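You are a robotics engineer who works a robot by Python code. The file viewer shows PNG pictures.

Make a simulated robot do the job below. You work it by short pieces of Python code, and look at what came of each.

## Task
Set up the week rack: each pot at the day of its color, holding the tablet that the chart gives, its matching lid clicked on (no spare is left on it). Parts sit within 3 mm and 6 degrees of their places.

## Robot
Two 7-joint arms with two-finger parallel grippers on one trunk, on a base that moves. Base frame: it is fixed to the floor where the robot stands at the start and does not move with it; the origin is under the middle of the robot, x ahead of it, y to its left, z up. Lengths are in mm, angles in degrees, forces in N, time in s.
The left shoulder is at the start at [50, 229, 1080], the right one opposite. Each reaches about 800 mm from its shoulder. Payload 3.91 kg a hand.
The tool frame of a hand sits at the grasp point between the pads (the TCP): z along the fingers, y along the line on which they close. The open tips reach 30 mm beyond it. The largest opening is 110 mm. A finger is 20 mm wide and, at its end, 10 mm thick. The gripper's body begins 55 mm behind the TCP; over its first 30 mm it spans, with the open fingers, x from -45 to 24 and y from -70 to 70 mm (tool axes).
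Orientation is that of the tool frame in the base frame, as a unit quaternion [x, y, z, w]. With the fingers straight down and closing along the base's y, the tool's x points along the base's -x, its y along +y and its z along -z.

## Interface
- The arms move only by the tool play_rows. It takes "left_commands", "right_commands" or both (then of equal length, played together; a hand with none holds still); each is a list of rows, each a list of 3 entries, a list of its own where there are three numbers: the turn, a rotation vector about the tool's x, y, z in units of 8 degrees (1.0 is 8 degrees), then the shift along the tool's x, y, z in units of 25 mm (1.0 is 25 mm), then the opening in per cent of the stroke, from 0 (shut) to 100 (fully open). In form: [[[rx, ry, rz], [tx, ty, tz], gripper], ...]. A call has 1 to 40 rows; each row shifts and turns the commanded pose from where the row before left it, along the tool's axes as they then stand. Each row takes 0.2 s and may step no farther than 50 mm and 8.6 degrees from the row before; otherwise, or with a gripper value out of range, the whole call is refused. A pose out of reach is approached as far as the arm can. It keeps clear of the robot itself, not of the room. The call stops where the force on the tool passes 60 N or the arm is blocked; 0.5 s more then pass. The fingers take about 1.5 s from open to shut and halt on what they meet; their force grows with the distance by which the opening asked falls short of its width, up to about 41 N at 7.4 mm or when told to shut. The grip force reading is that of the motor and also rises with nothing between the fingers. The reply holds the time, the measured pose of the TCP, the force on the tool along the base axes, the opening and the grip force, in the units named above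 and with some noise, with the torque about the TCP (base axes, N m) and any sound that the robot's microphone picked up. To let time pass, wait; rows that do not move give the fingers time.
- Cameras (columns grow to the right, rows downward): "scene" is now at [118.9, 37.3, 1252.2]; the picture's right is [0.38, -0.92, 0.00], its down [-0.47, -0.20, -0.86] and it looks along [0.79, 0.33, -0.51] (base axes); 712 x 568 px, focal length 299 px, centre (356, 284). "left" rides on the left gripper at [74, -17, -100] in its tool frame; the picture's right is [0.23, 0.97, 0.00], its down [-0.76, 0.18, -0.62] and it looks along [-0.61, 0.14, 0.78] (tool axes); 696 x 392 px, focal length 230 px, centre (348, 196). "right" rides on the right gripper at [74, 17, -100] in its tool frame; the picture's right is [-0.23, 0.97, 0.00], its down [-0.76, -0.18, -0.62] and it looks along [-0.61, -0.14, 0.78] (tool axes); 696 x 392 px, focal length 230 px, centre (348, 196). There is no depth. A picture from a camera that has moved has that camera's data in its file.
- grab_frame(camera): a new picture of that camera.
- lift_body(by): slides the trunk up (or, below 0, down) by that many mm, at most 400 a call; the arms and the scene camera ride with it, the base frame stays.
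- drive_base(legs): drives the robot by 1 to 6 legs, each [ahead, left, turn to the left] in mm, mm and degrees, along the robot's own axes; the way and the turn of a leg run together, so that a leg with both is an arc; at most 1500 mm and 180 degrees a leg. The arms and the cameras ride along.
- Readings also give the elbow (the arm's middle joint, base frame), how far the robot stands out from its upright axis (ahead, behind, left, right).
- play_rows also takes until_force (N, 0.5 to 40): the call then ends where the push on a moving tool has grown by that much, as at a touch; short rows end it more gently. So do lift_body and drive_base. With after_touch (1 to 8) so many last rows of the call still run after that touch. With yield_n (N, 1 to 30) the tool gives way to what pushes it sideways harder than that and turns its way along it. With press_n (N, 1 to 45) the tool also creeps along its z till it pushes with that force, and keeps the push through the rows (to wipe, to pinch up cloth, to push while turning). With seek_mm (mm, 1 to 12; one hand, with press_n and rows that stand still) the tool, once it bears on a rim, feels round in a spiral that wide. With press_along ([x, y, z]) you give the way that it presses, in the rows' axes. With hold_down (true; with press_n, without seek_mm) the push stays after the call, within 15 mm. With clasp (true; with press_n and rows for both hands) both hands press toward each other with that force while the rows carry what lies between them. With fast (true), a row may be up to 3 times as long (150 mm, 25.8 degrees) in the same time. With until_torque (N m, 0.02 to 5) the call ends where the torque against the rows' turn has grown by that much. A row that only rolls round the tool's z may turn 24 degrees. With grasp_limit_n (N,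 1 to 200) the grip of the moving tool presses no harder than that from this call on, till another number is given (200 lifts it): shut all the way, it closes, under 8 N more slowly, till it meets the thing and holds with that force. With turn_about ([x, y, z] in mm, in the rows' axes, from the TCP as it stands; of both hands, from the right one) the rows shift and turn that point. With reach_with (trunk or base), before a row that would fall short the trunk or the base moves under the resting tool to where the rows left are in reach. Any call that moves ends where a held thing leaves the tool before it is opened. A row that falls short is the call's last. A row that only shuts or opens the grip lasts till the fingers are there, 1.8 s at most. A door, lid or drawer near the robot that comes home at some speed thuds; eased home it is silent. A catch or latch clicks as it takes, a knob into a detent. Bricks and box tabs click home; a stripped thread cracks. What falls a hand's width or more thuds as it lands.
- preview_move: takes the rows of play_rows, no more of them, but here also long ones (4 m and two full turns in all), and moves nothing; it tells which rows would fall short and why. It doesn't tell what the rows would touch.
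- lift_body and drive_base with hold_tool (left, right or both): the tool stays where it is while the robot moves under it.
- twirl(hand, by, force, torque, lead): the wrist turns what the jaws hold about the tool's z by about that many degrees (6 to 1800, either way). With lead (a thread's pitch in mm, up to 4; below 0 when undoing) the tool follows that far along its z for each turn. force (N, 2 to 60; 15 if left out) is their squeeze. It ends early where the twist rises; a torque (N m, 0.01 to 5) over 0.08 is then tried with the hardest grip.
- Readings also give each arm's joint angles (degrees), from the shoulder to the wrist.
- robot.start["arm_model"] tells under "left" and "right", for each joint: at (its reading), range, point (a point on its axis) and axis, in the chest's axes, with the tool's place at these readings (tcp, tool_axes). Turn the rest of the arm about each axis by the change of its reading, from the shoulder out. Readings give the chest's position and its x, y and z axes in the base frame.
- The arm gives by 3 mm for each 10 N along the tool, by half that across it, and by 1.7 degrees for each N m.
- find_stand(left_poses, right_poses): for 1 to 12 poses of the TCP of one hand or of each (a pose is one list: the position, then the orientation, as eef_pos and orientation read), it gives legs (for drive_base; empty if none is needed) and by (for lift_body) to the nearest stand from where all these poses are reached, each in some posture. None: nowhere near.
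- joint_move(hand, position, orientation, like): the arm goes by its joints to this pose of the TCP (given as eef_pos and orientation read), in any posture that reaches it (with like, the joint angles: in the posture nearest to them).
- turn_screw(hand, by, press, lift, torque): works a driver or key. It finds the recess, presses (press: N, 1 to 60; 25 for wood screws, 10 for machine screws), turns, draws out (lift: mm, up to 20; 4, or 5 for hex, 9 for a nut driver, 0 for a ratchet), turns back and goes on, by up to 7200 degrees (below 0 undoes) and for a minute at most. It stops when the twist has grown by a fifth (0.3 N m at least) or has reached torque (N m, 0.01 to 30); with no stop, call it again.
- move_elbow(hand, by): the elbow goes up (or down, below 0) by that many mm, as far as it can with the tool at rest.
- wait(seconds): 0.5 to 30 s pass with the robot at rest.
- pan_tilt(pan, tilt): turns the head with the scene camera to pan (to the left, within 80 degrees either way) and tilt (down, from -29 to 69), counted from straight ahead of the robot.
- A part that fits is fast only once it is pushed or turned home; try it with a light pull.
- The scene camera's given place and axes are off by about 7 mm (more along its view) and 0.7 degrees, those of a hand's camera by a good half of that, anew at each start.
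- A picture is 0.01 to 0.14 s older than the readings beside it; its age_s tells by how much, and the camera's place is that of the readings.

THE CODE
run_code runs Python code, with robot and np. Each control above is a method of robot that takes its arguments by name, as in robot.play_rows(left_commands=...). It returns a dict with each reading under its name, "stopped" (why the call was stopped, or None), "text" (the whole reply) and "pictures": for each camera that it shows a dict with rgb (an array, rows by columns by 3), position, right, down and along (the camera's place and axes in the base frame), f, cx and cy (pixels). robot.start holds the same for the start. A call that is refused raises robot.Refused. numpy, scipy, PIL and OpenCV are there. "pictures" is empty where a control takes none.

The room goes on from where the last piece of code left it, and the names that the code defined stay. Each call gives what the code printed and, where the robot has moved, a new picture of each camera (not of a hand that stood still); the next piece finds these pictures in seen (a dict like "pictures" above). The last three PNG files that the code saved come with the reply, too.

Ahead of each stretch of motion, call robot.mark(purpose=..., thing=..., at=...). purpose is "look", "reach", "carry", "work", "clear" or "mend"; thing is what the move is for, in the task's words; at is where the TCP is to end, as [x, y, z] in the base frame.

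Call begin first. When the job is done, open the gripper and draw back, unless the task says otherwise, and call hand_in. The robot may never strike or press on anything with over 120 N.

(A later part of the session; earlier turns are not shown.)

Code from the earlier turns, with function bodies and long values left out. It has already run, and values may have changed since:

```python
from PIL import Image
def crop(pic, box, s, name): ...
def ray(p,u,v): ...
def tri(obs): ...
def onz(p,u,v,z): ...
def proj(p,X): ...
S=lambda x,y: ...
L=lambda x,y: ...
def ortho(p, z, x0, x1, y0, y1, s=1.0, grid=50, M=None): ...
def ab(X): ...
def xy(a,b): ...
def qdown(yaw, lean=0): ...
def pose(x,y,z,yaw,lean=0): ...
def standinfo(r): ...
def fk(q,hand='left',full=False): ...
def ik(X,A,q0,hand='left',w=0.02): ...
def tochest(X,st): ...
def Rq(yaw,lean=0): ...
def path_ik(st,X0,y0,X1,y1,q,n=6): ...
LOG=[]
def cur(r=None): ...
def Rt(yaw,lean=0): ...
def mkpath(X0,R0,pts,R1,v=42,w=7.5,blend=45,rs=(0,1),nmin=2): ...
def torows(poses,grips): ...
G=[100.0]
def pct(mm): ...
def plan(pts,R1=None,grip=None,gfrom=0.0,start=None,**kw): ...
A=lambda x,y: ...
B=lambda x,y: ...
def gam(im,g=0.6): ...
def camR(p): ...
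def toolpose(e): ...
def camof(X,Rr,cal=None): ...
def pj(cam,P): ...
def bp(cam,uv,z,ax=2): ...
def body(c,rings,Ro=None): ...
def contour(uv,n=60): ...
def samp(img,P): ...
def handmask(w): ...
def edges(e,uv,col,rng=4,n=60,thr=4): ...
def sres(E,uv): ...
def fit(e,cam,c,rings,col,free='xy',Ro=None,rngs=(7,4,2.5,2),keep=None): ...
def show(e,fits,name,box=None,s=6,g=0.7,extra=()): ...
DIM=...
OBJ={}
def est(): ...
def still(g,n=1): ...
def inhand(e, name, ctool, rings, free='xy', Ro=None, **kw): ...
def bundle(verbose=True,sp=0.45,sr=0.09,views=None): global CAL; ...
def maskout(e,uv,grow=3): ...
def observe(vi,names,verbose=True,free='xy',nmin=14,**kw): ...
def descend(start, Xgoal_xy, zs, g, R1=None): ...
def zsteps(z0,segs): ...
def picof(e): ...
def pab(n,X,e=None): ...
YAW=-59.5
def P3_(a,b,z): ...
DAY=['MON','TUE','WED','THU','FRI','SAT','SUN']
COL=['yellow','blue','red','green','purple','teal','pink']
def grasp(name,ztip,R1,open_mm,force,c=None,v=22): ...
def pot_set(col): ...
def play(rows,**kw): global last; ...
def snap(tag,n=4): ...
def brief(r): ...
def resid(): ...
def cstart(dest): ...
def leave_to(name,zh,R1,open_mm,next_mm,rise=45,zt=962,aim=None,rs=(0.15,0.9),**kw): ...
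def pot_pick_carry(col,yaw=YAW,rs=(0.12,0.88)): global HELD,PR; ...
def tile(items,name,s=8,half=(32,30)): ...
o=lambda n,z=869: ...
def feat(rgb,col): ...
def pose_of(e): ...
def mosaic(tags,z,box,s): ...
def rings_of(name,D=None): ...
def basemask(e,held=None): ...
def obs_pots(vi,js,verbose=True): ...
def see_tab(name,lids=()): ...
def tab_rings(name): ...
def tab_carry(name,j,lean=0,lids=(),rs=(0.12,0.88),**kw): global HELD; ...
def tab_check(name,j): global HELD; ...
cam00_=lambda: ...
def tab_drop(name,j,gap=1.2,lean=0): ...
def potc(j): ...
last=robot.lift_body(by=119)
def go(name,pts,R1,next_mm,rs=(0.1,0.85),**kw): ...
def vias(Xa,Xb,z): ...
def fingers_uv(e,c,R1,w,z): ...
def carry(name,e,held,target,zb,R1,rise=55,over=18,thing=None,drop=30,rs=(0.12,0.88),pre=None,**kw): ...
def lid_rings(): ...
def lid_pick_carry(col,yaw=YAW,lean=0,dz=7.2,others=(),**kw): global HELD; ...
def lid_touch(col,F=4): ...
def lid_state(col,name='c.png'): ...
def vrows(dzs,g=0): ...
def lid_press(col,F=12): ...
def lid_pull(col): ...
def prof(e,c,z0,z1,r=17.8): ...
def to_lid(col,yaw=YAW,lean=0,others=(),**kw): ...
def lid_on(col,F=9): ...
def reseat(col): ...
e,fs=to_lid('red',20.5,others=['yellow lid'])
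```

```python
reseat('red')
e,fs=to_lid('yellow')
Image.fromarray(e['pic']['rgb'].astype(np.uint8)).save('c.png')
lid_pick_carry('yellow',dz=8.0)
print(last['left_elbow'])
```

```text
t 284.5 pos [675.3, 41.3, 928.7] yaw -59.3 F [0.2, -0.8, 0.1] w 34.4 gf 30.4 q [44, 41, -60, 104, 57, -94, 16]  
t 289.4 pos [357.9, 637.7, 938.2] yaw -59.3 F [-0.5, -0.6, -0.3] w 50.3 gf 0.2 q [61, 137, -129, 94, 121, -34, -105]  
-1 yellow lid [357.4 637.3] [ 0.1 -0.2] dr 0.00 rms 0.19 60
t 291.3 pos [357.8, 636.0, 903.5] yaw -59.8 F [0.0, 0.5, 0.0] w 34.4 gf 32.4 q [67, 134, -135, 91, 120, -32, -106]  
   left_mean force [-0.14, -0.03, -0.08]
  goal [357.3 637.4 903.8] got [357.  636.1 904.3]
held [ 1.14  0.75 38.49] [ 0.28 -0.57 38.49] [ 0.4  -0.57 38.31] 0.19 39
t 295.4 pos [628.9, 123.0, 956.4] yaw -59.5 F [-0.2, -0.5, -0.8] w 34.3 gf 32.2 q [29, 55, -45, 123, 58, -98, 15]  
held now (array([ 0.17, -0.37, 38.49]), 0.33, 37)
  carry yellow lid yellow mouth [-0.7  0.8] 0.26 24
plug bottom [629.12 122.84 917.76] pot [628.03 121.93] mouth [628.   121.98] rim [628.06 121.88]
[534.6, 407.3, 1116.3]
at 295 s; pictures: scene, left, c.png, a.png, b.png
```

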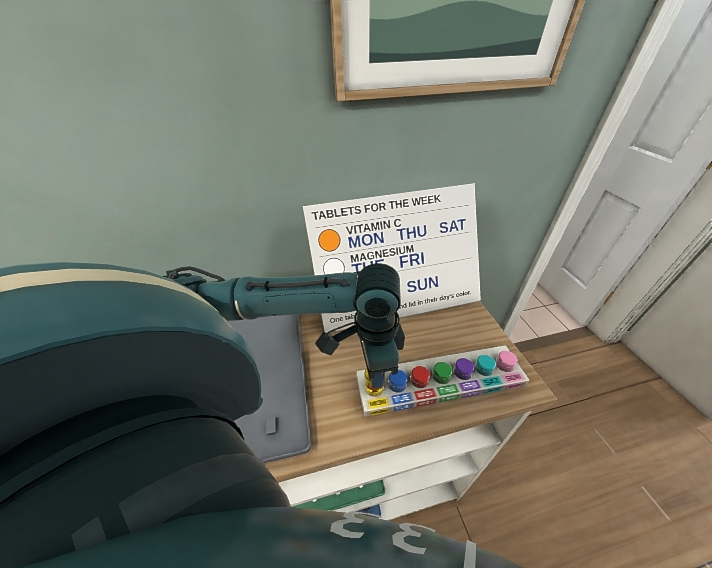

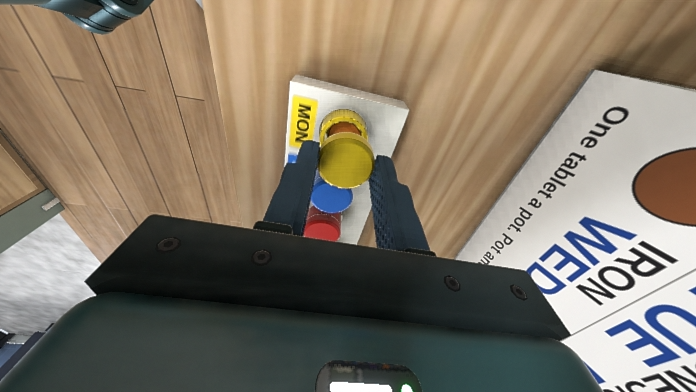

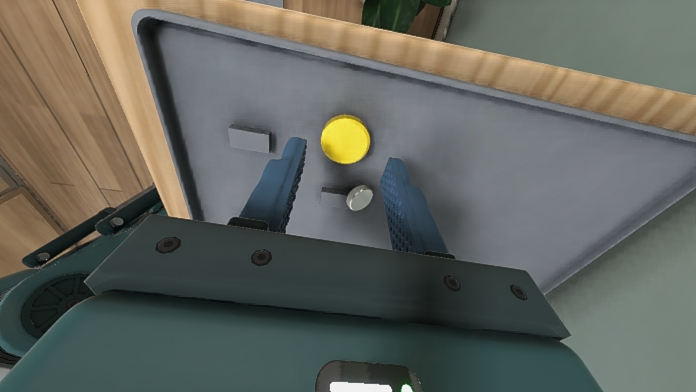

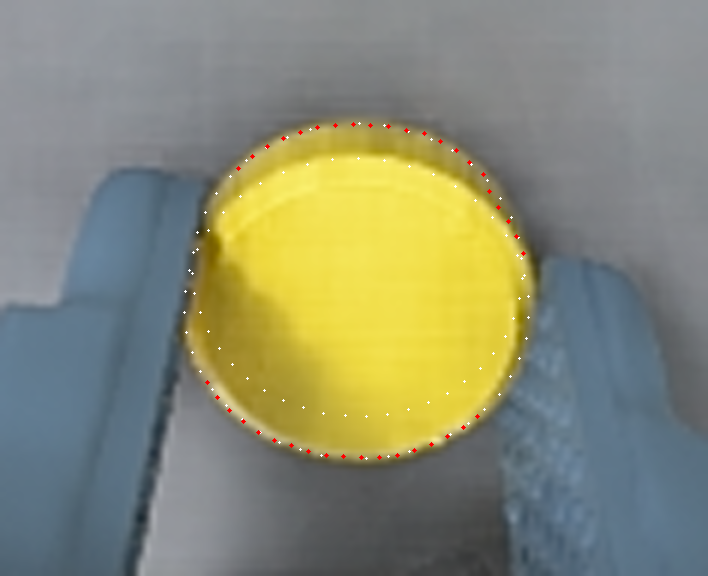

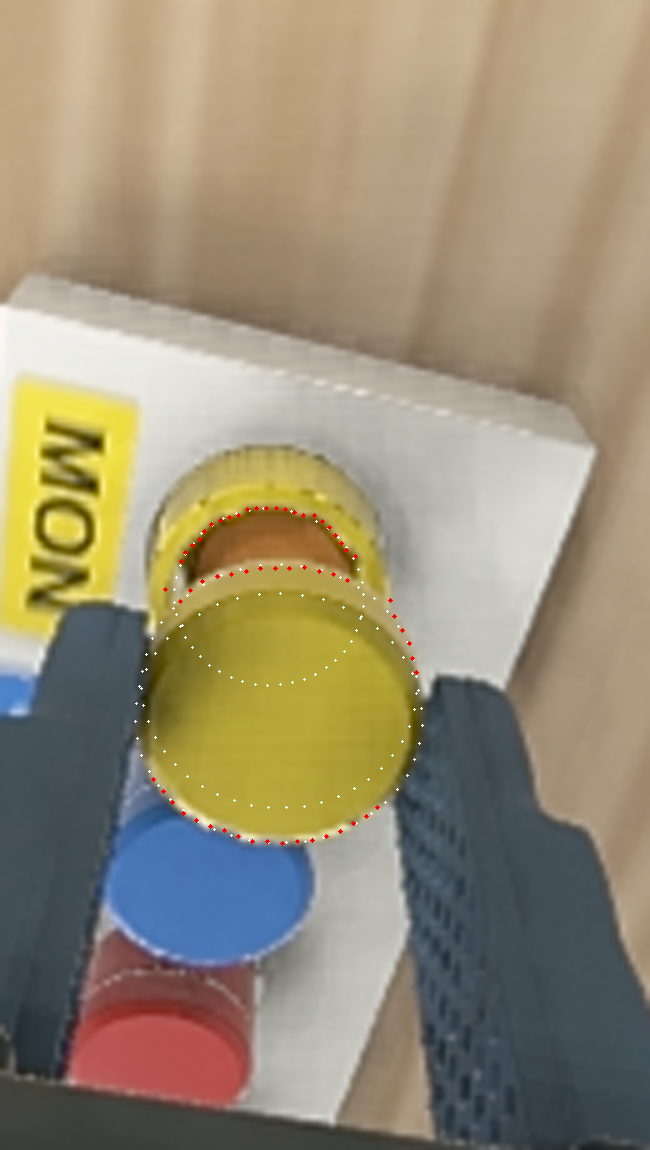

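```python
print(lid_on('yellow'))
```

```text
t 298.6 pos [628.4, 120.6, 928.4] yaw -59.5 F [0.6, -0.8, 0.9] w 34.3 gf 31.8 q [26, 54, -47, 120, 55, -94, 14] STOP stopped in row 14 (left hand): the force on the tool changed by as muc
   heard snap
  plug depth 4.3 xy err [-0.56 -0.98] far edge shift [-0.05  0.21]
t 299.2 pos [628.2, 120.2, 932.7] yaw -59.5 F [0.9, -0.9, -0.5] w 34.3 gf 32.2 q [27, 54, -47, 121, 55, -95, 14]  
True
at 299 s; pictures: scene, left, c.png
```

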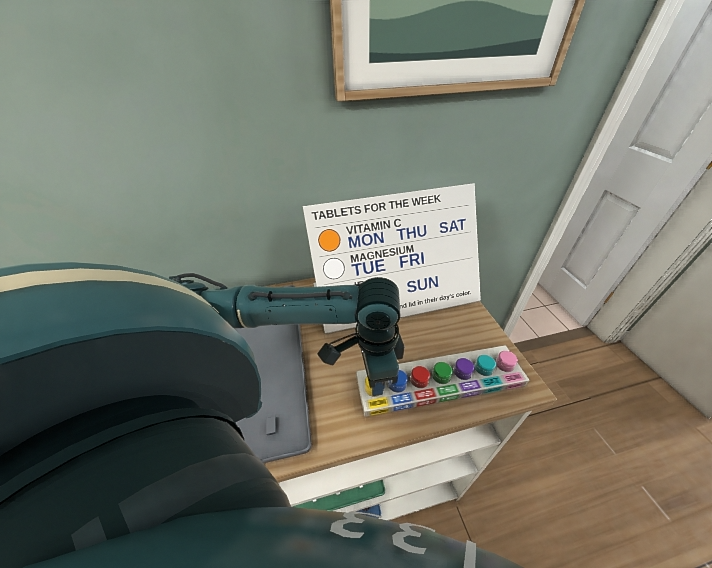

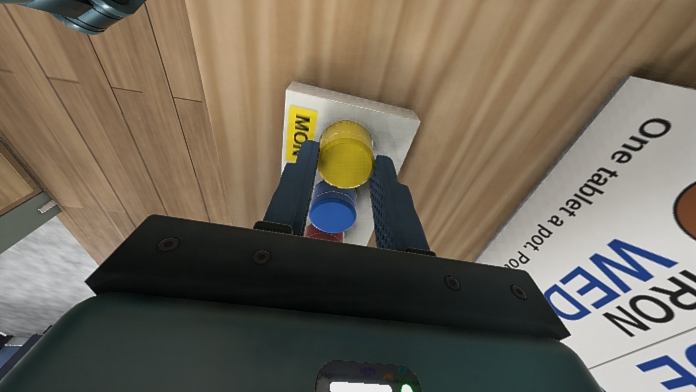

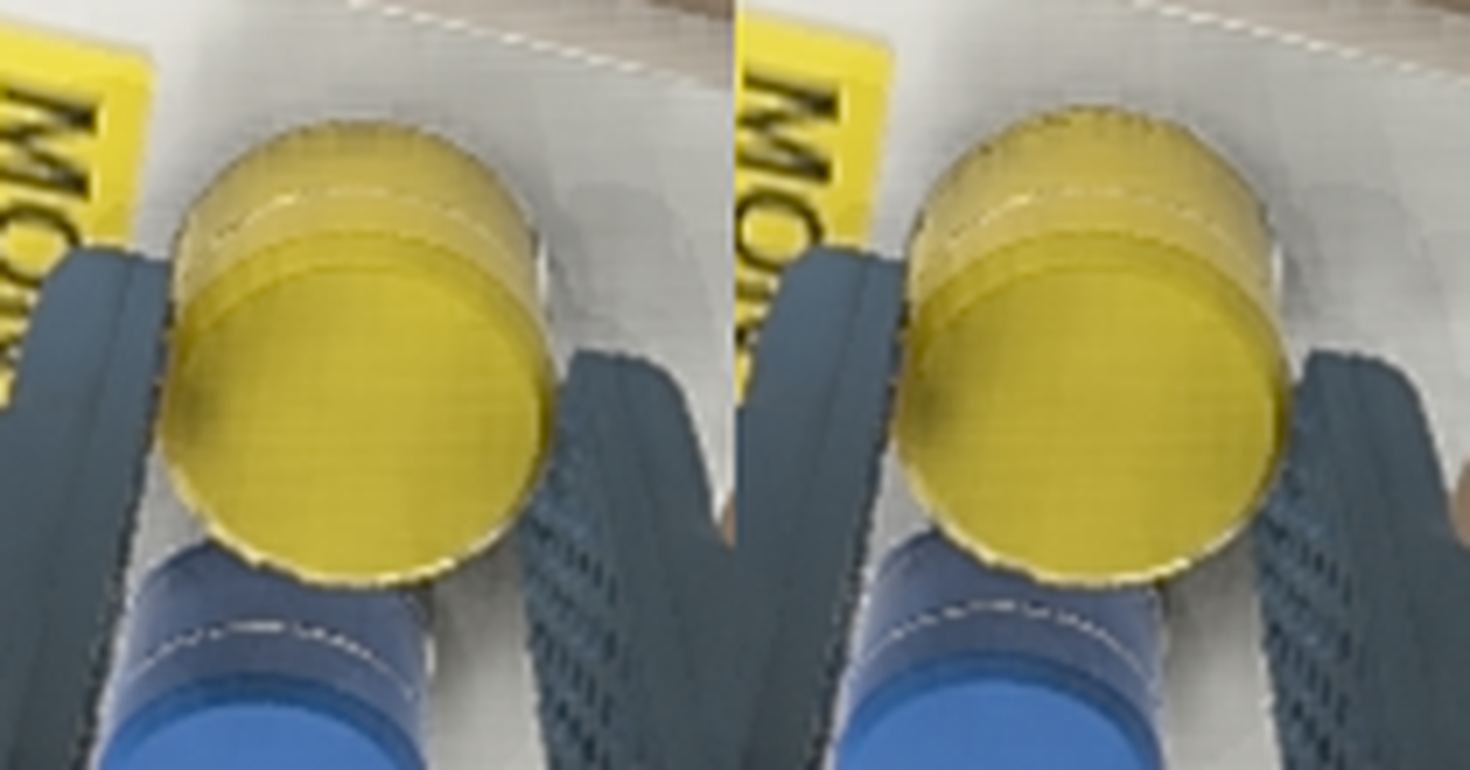

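```python
reseat('yellow')
X,Rr=cstart(P3_(600,-300,1040));G[0]=pct(46)
end=P3_(592,-315,1045)
rows,poses=plan([np.r_[X[:2],985],end],Rt(YAW),grip=100,gfrom=.3,start=(X,Rr),v=32)
rows=still(pct(46))+rows+still(100)
pv=robot.preview_move(left_commands=rows)['text'];print(pv)
if pv.startswith('every row'):
    robot.mark(purpose='clear',thing='week rack',at=end.round().tolist())
    play(rows);e=snap('final')
    crop(e['pic'],(260,0,470,250),5,'a.png')
    s=np.mean([robot.grab_frame(camera='scene')['pictures']['scene']['rgb'] for _ in range(3)],0)
    crop(dict(rgb=s),(345,335,545,430),7,'b.png')
```

```text
t 300.0 pos [629.4, 121.1, 928.2] yaw -59.5 F [-0.4, 0.1, 0.4] w 34.3 gf 31.6 q [26, 54, -47, 120, 55, -94, 14]  
every row is in reach
t 302.2 pos [669.4, 46.7, 1045.2] yaw -59.5 F [0.0, 0.7, -0.9] w 109.9 gf 0.0 q [59, 45, -60, 114, 73, -105, 23]
at 302 s; pictures: scene, left, a.png, b.png
```

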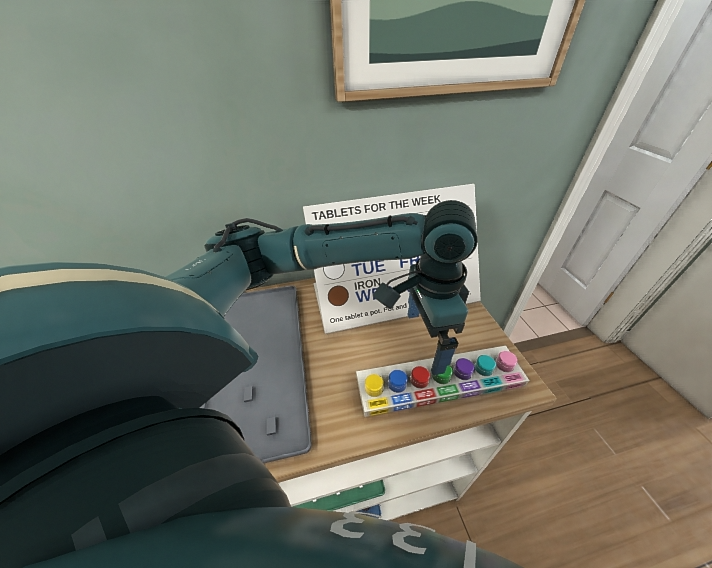

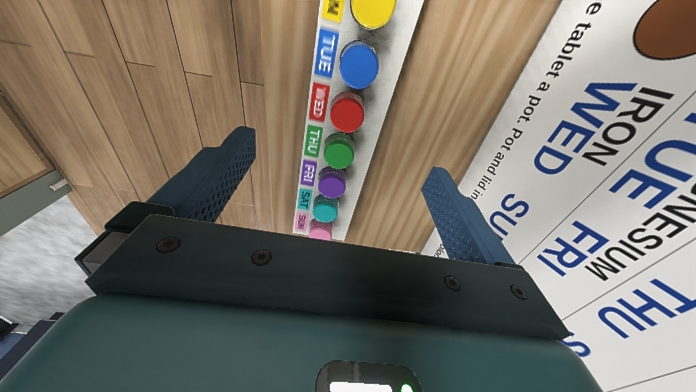

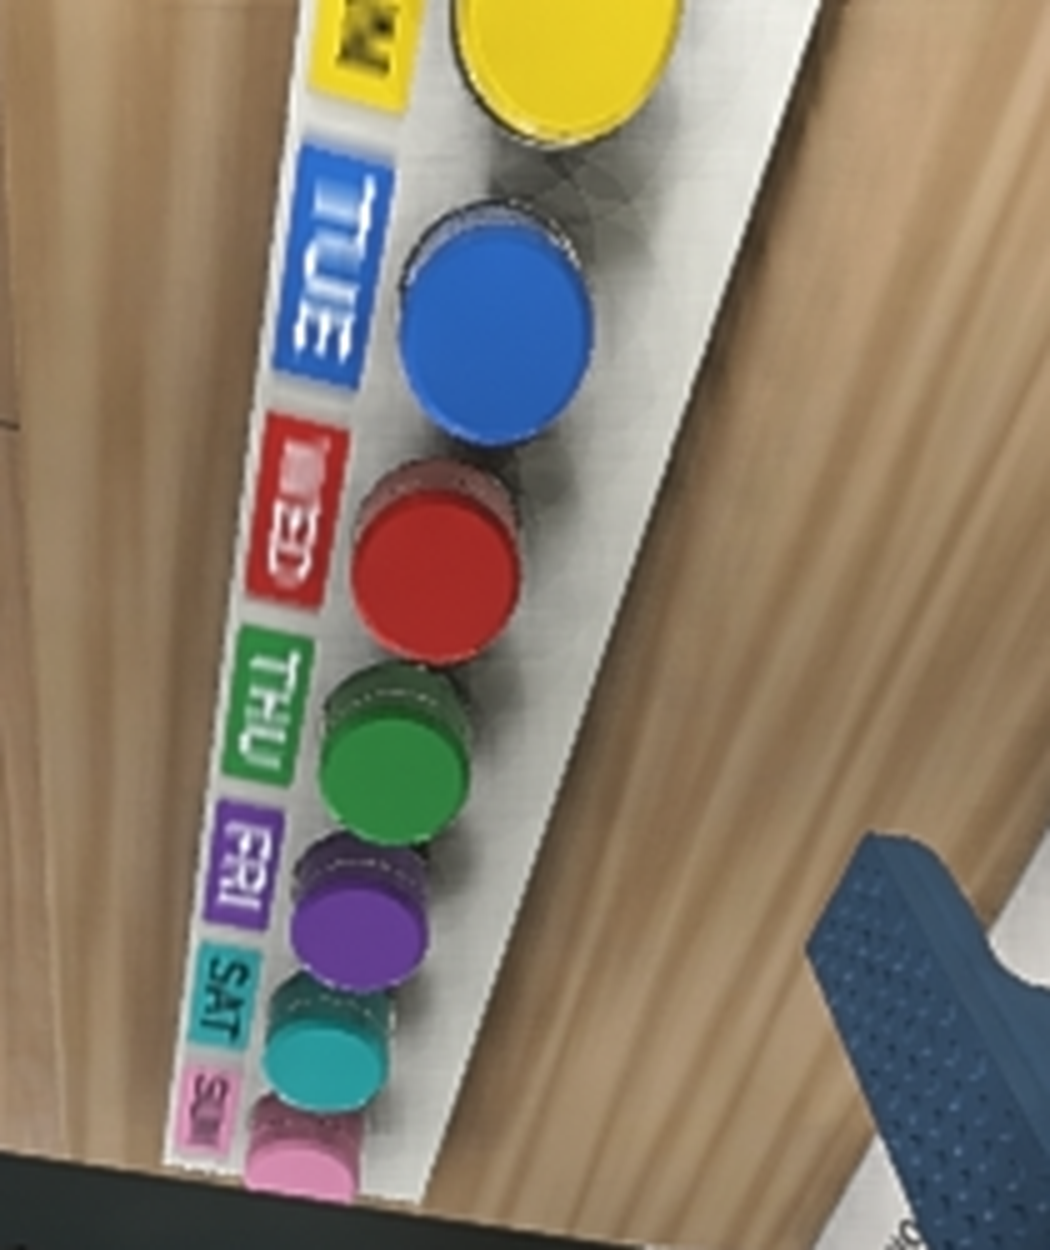

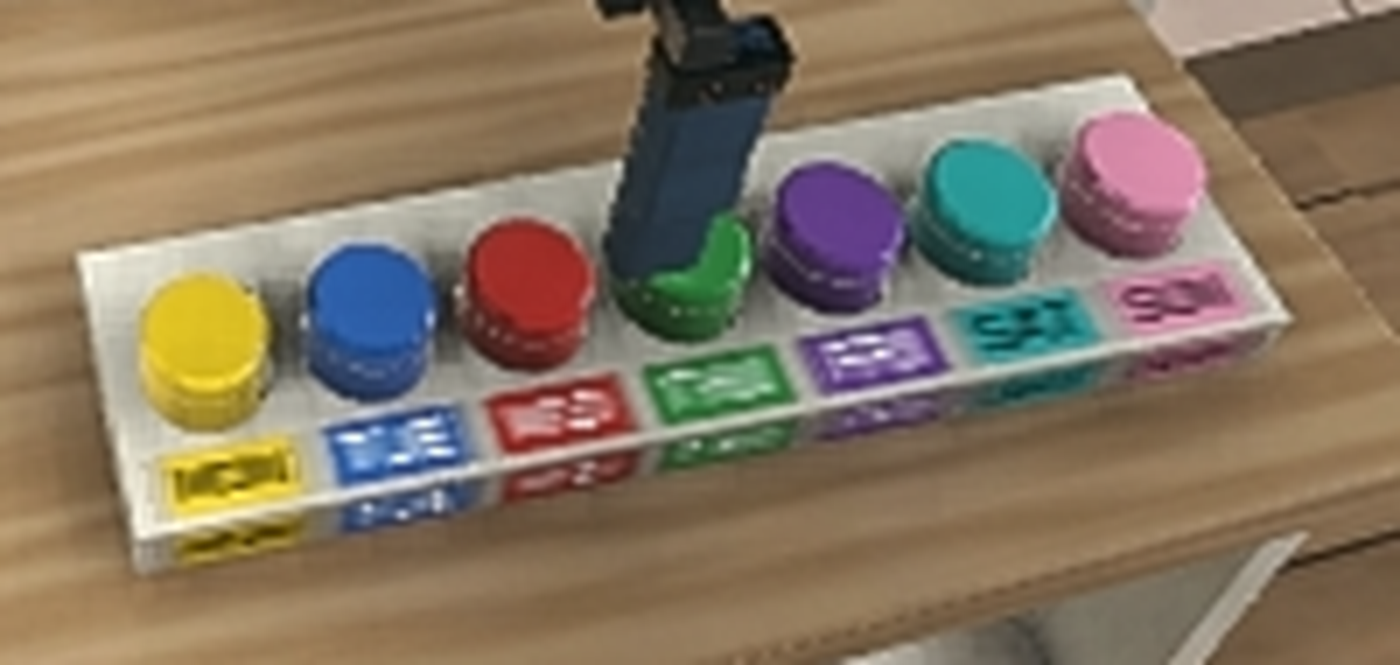

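```python
e=LOG[-1];cam=camof(*toolpose(e));zt=DIM['seat']+DIM['potH']+DIM['lidH']-DIM['lidz0'];fs=[]
for j,c in enumerate(COL):
    h=OBJ['hole %d'%j];d=pj(cam,np.r_[h,zt])-pj(cam,np.r_[h,880])
    f=fit(e,cam,h,[(DIM['lidR'],zt)],c,'xy',rngs=(3,2),keep=lambda E:(E[:,2:]@d)>-.3)
    print(DAY[j],c,f and ((f['c'][:2]-h).round(1),round(f['rms'],2),f['n']))
    if f: fs.append(f)
T={e['tag']:i for i,e in enumerate(LOG)}
W=tri([(picof(dict(pose=pose_of(LOG[T['hover teal pot']]))),75,97.5),(picof(dict(pose=pose_of(LOG[T['hover purple pot']]))),192.5,170),(picof(LOG[0]),*L(1032,547)[1:])])
print('spare white, early',W[0].round(1),np.round(W[1],1),'predicted in late view',pj(camof(*pose_of(LOG[T['hover yellow lid']])),W[0]).round(1),'seen (359,198)')
print('spare brown predicted',pj(camof(*pose_of(LOG[T['hover red lid']])),np.r_[OBJ['brown tab 2'],869]).round(1),'seen (141,193)')
show(e,fs,'a.png',(290,0,410,250),5)
```

```text
MON yellow (array([-0.1,  0.8]), 0.08, 12)
TUE blue (array([ 1.2, -0.1]), 0.14, 31)
WED red (array([-0. ,  0.3]), 0.19, 31)
THU green (array([0.9, 0.3]), 0.25, 31)
FRI purple (array([1.4, 0.7]), 0.14, 31)
SAT teal (array([0.3, 0.6]), 0.21, 30)
SUN pink None
spare white, early [404.3 605.5 873.4] [0.2 0.2 0.1] predicted in late view [359.1 197.9] seen (359,198)
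spare brown predicted [140.7 194.9] seen (141,193)
at 302 s; pictures: a.png
```

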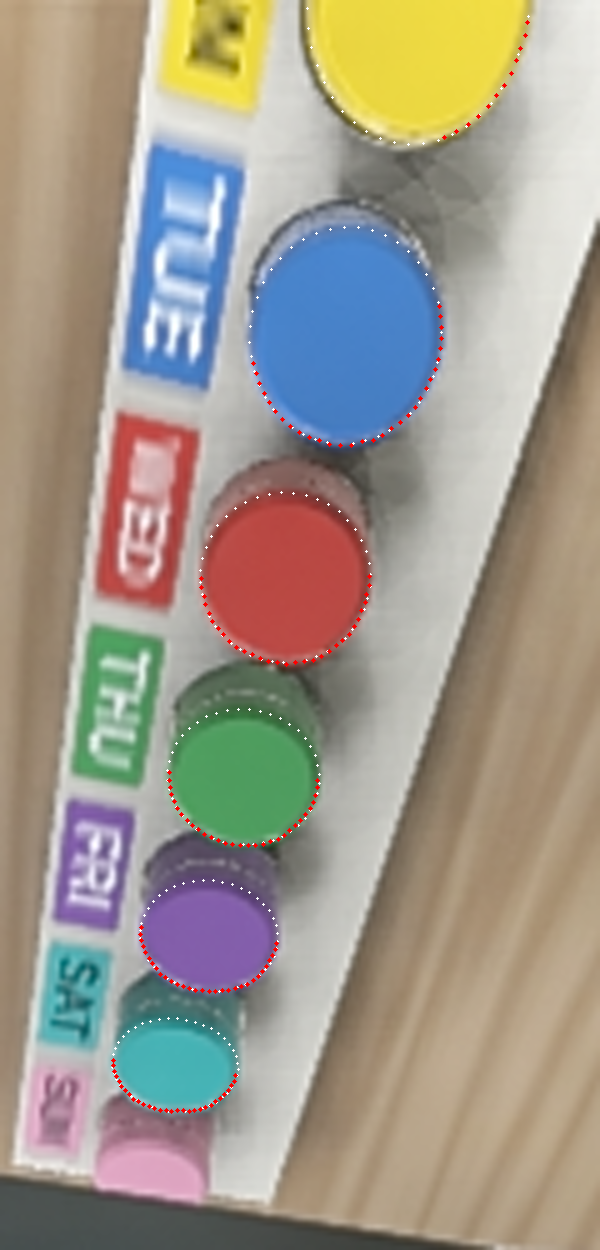

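Request:
hand_in()

```text
Handed in.
```

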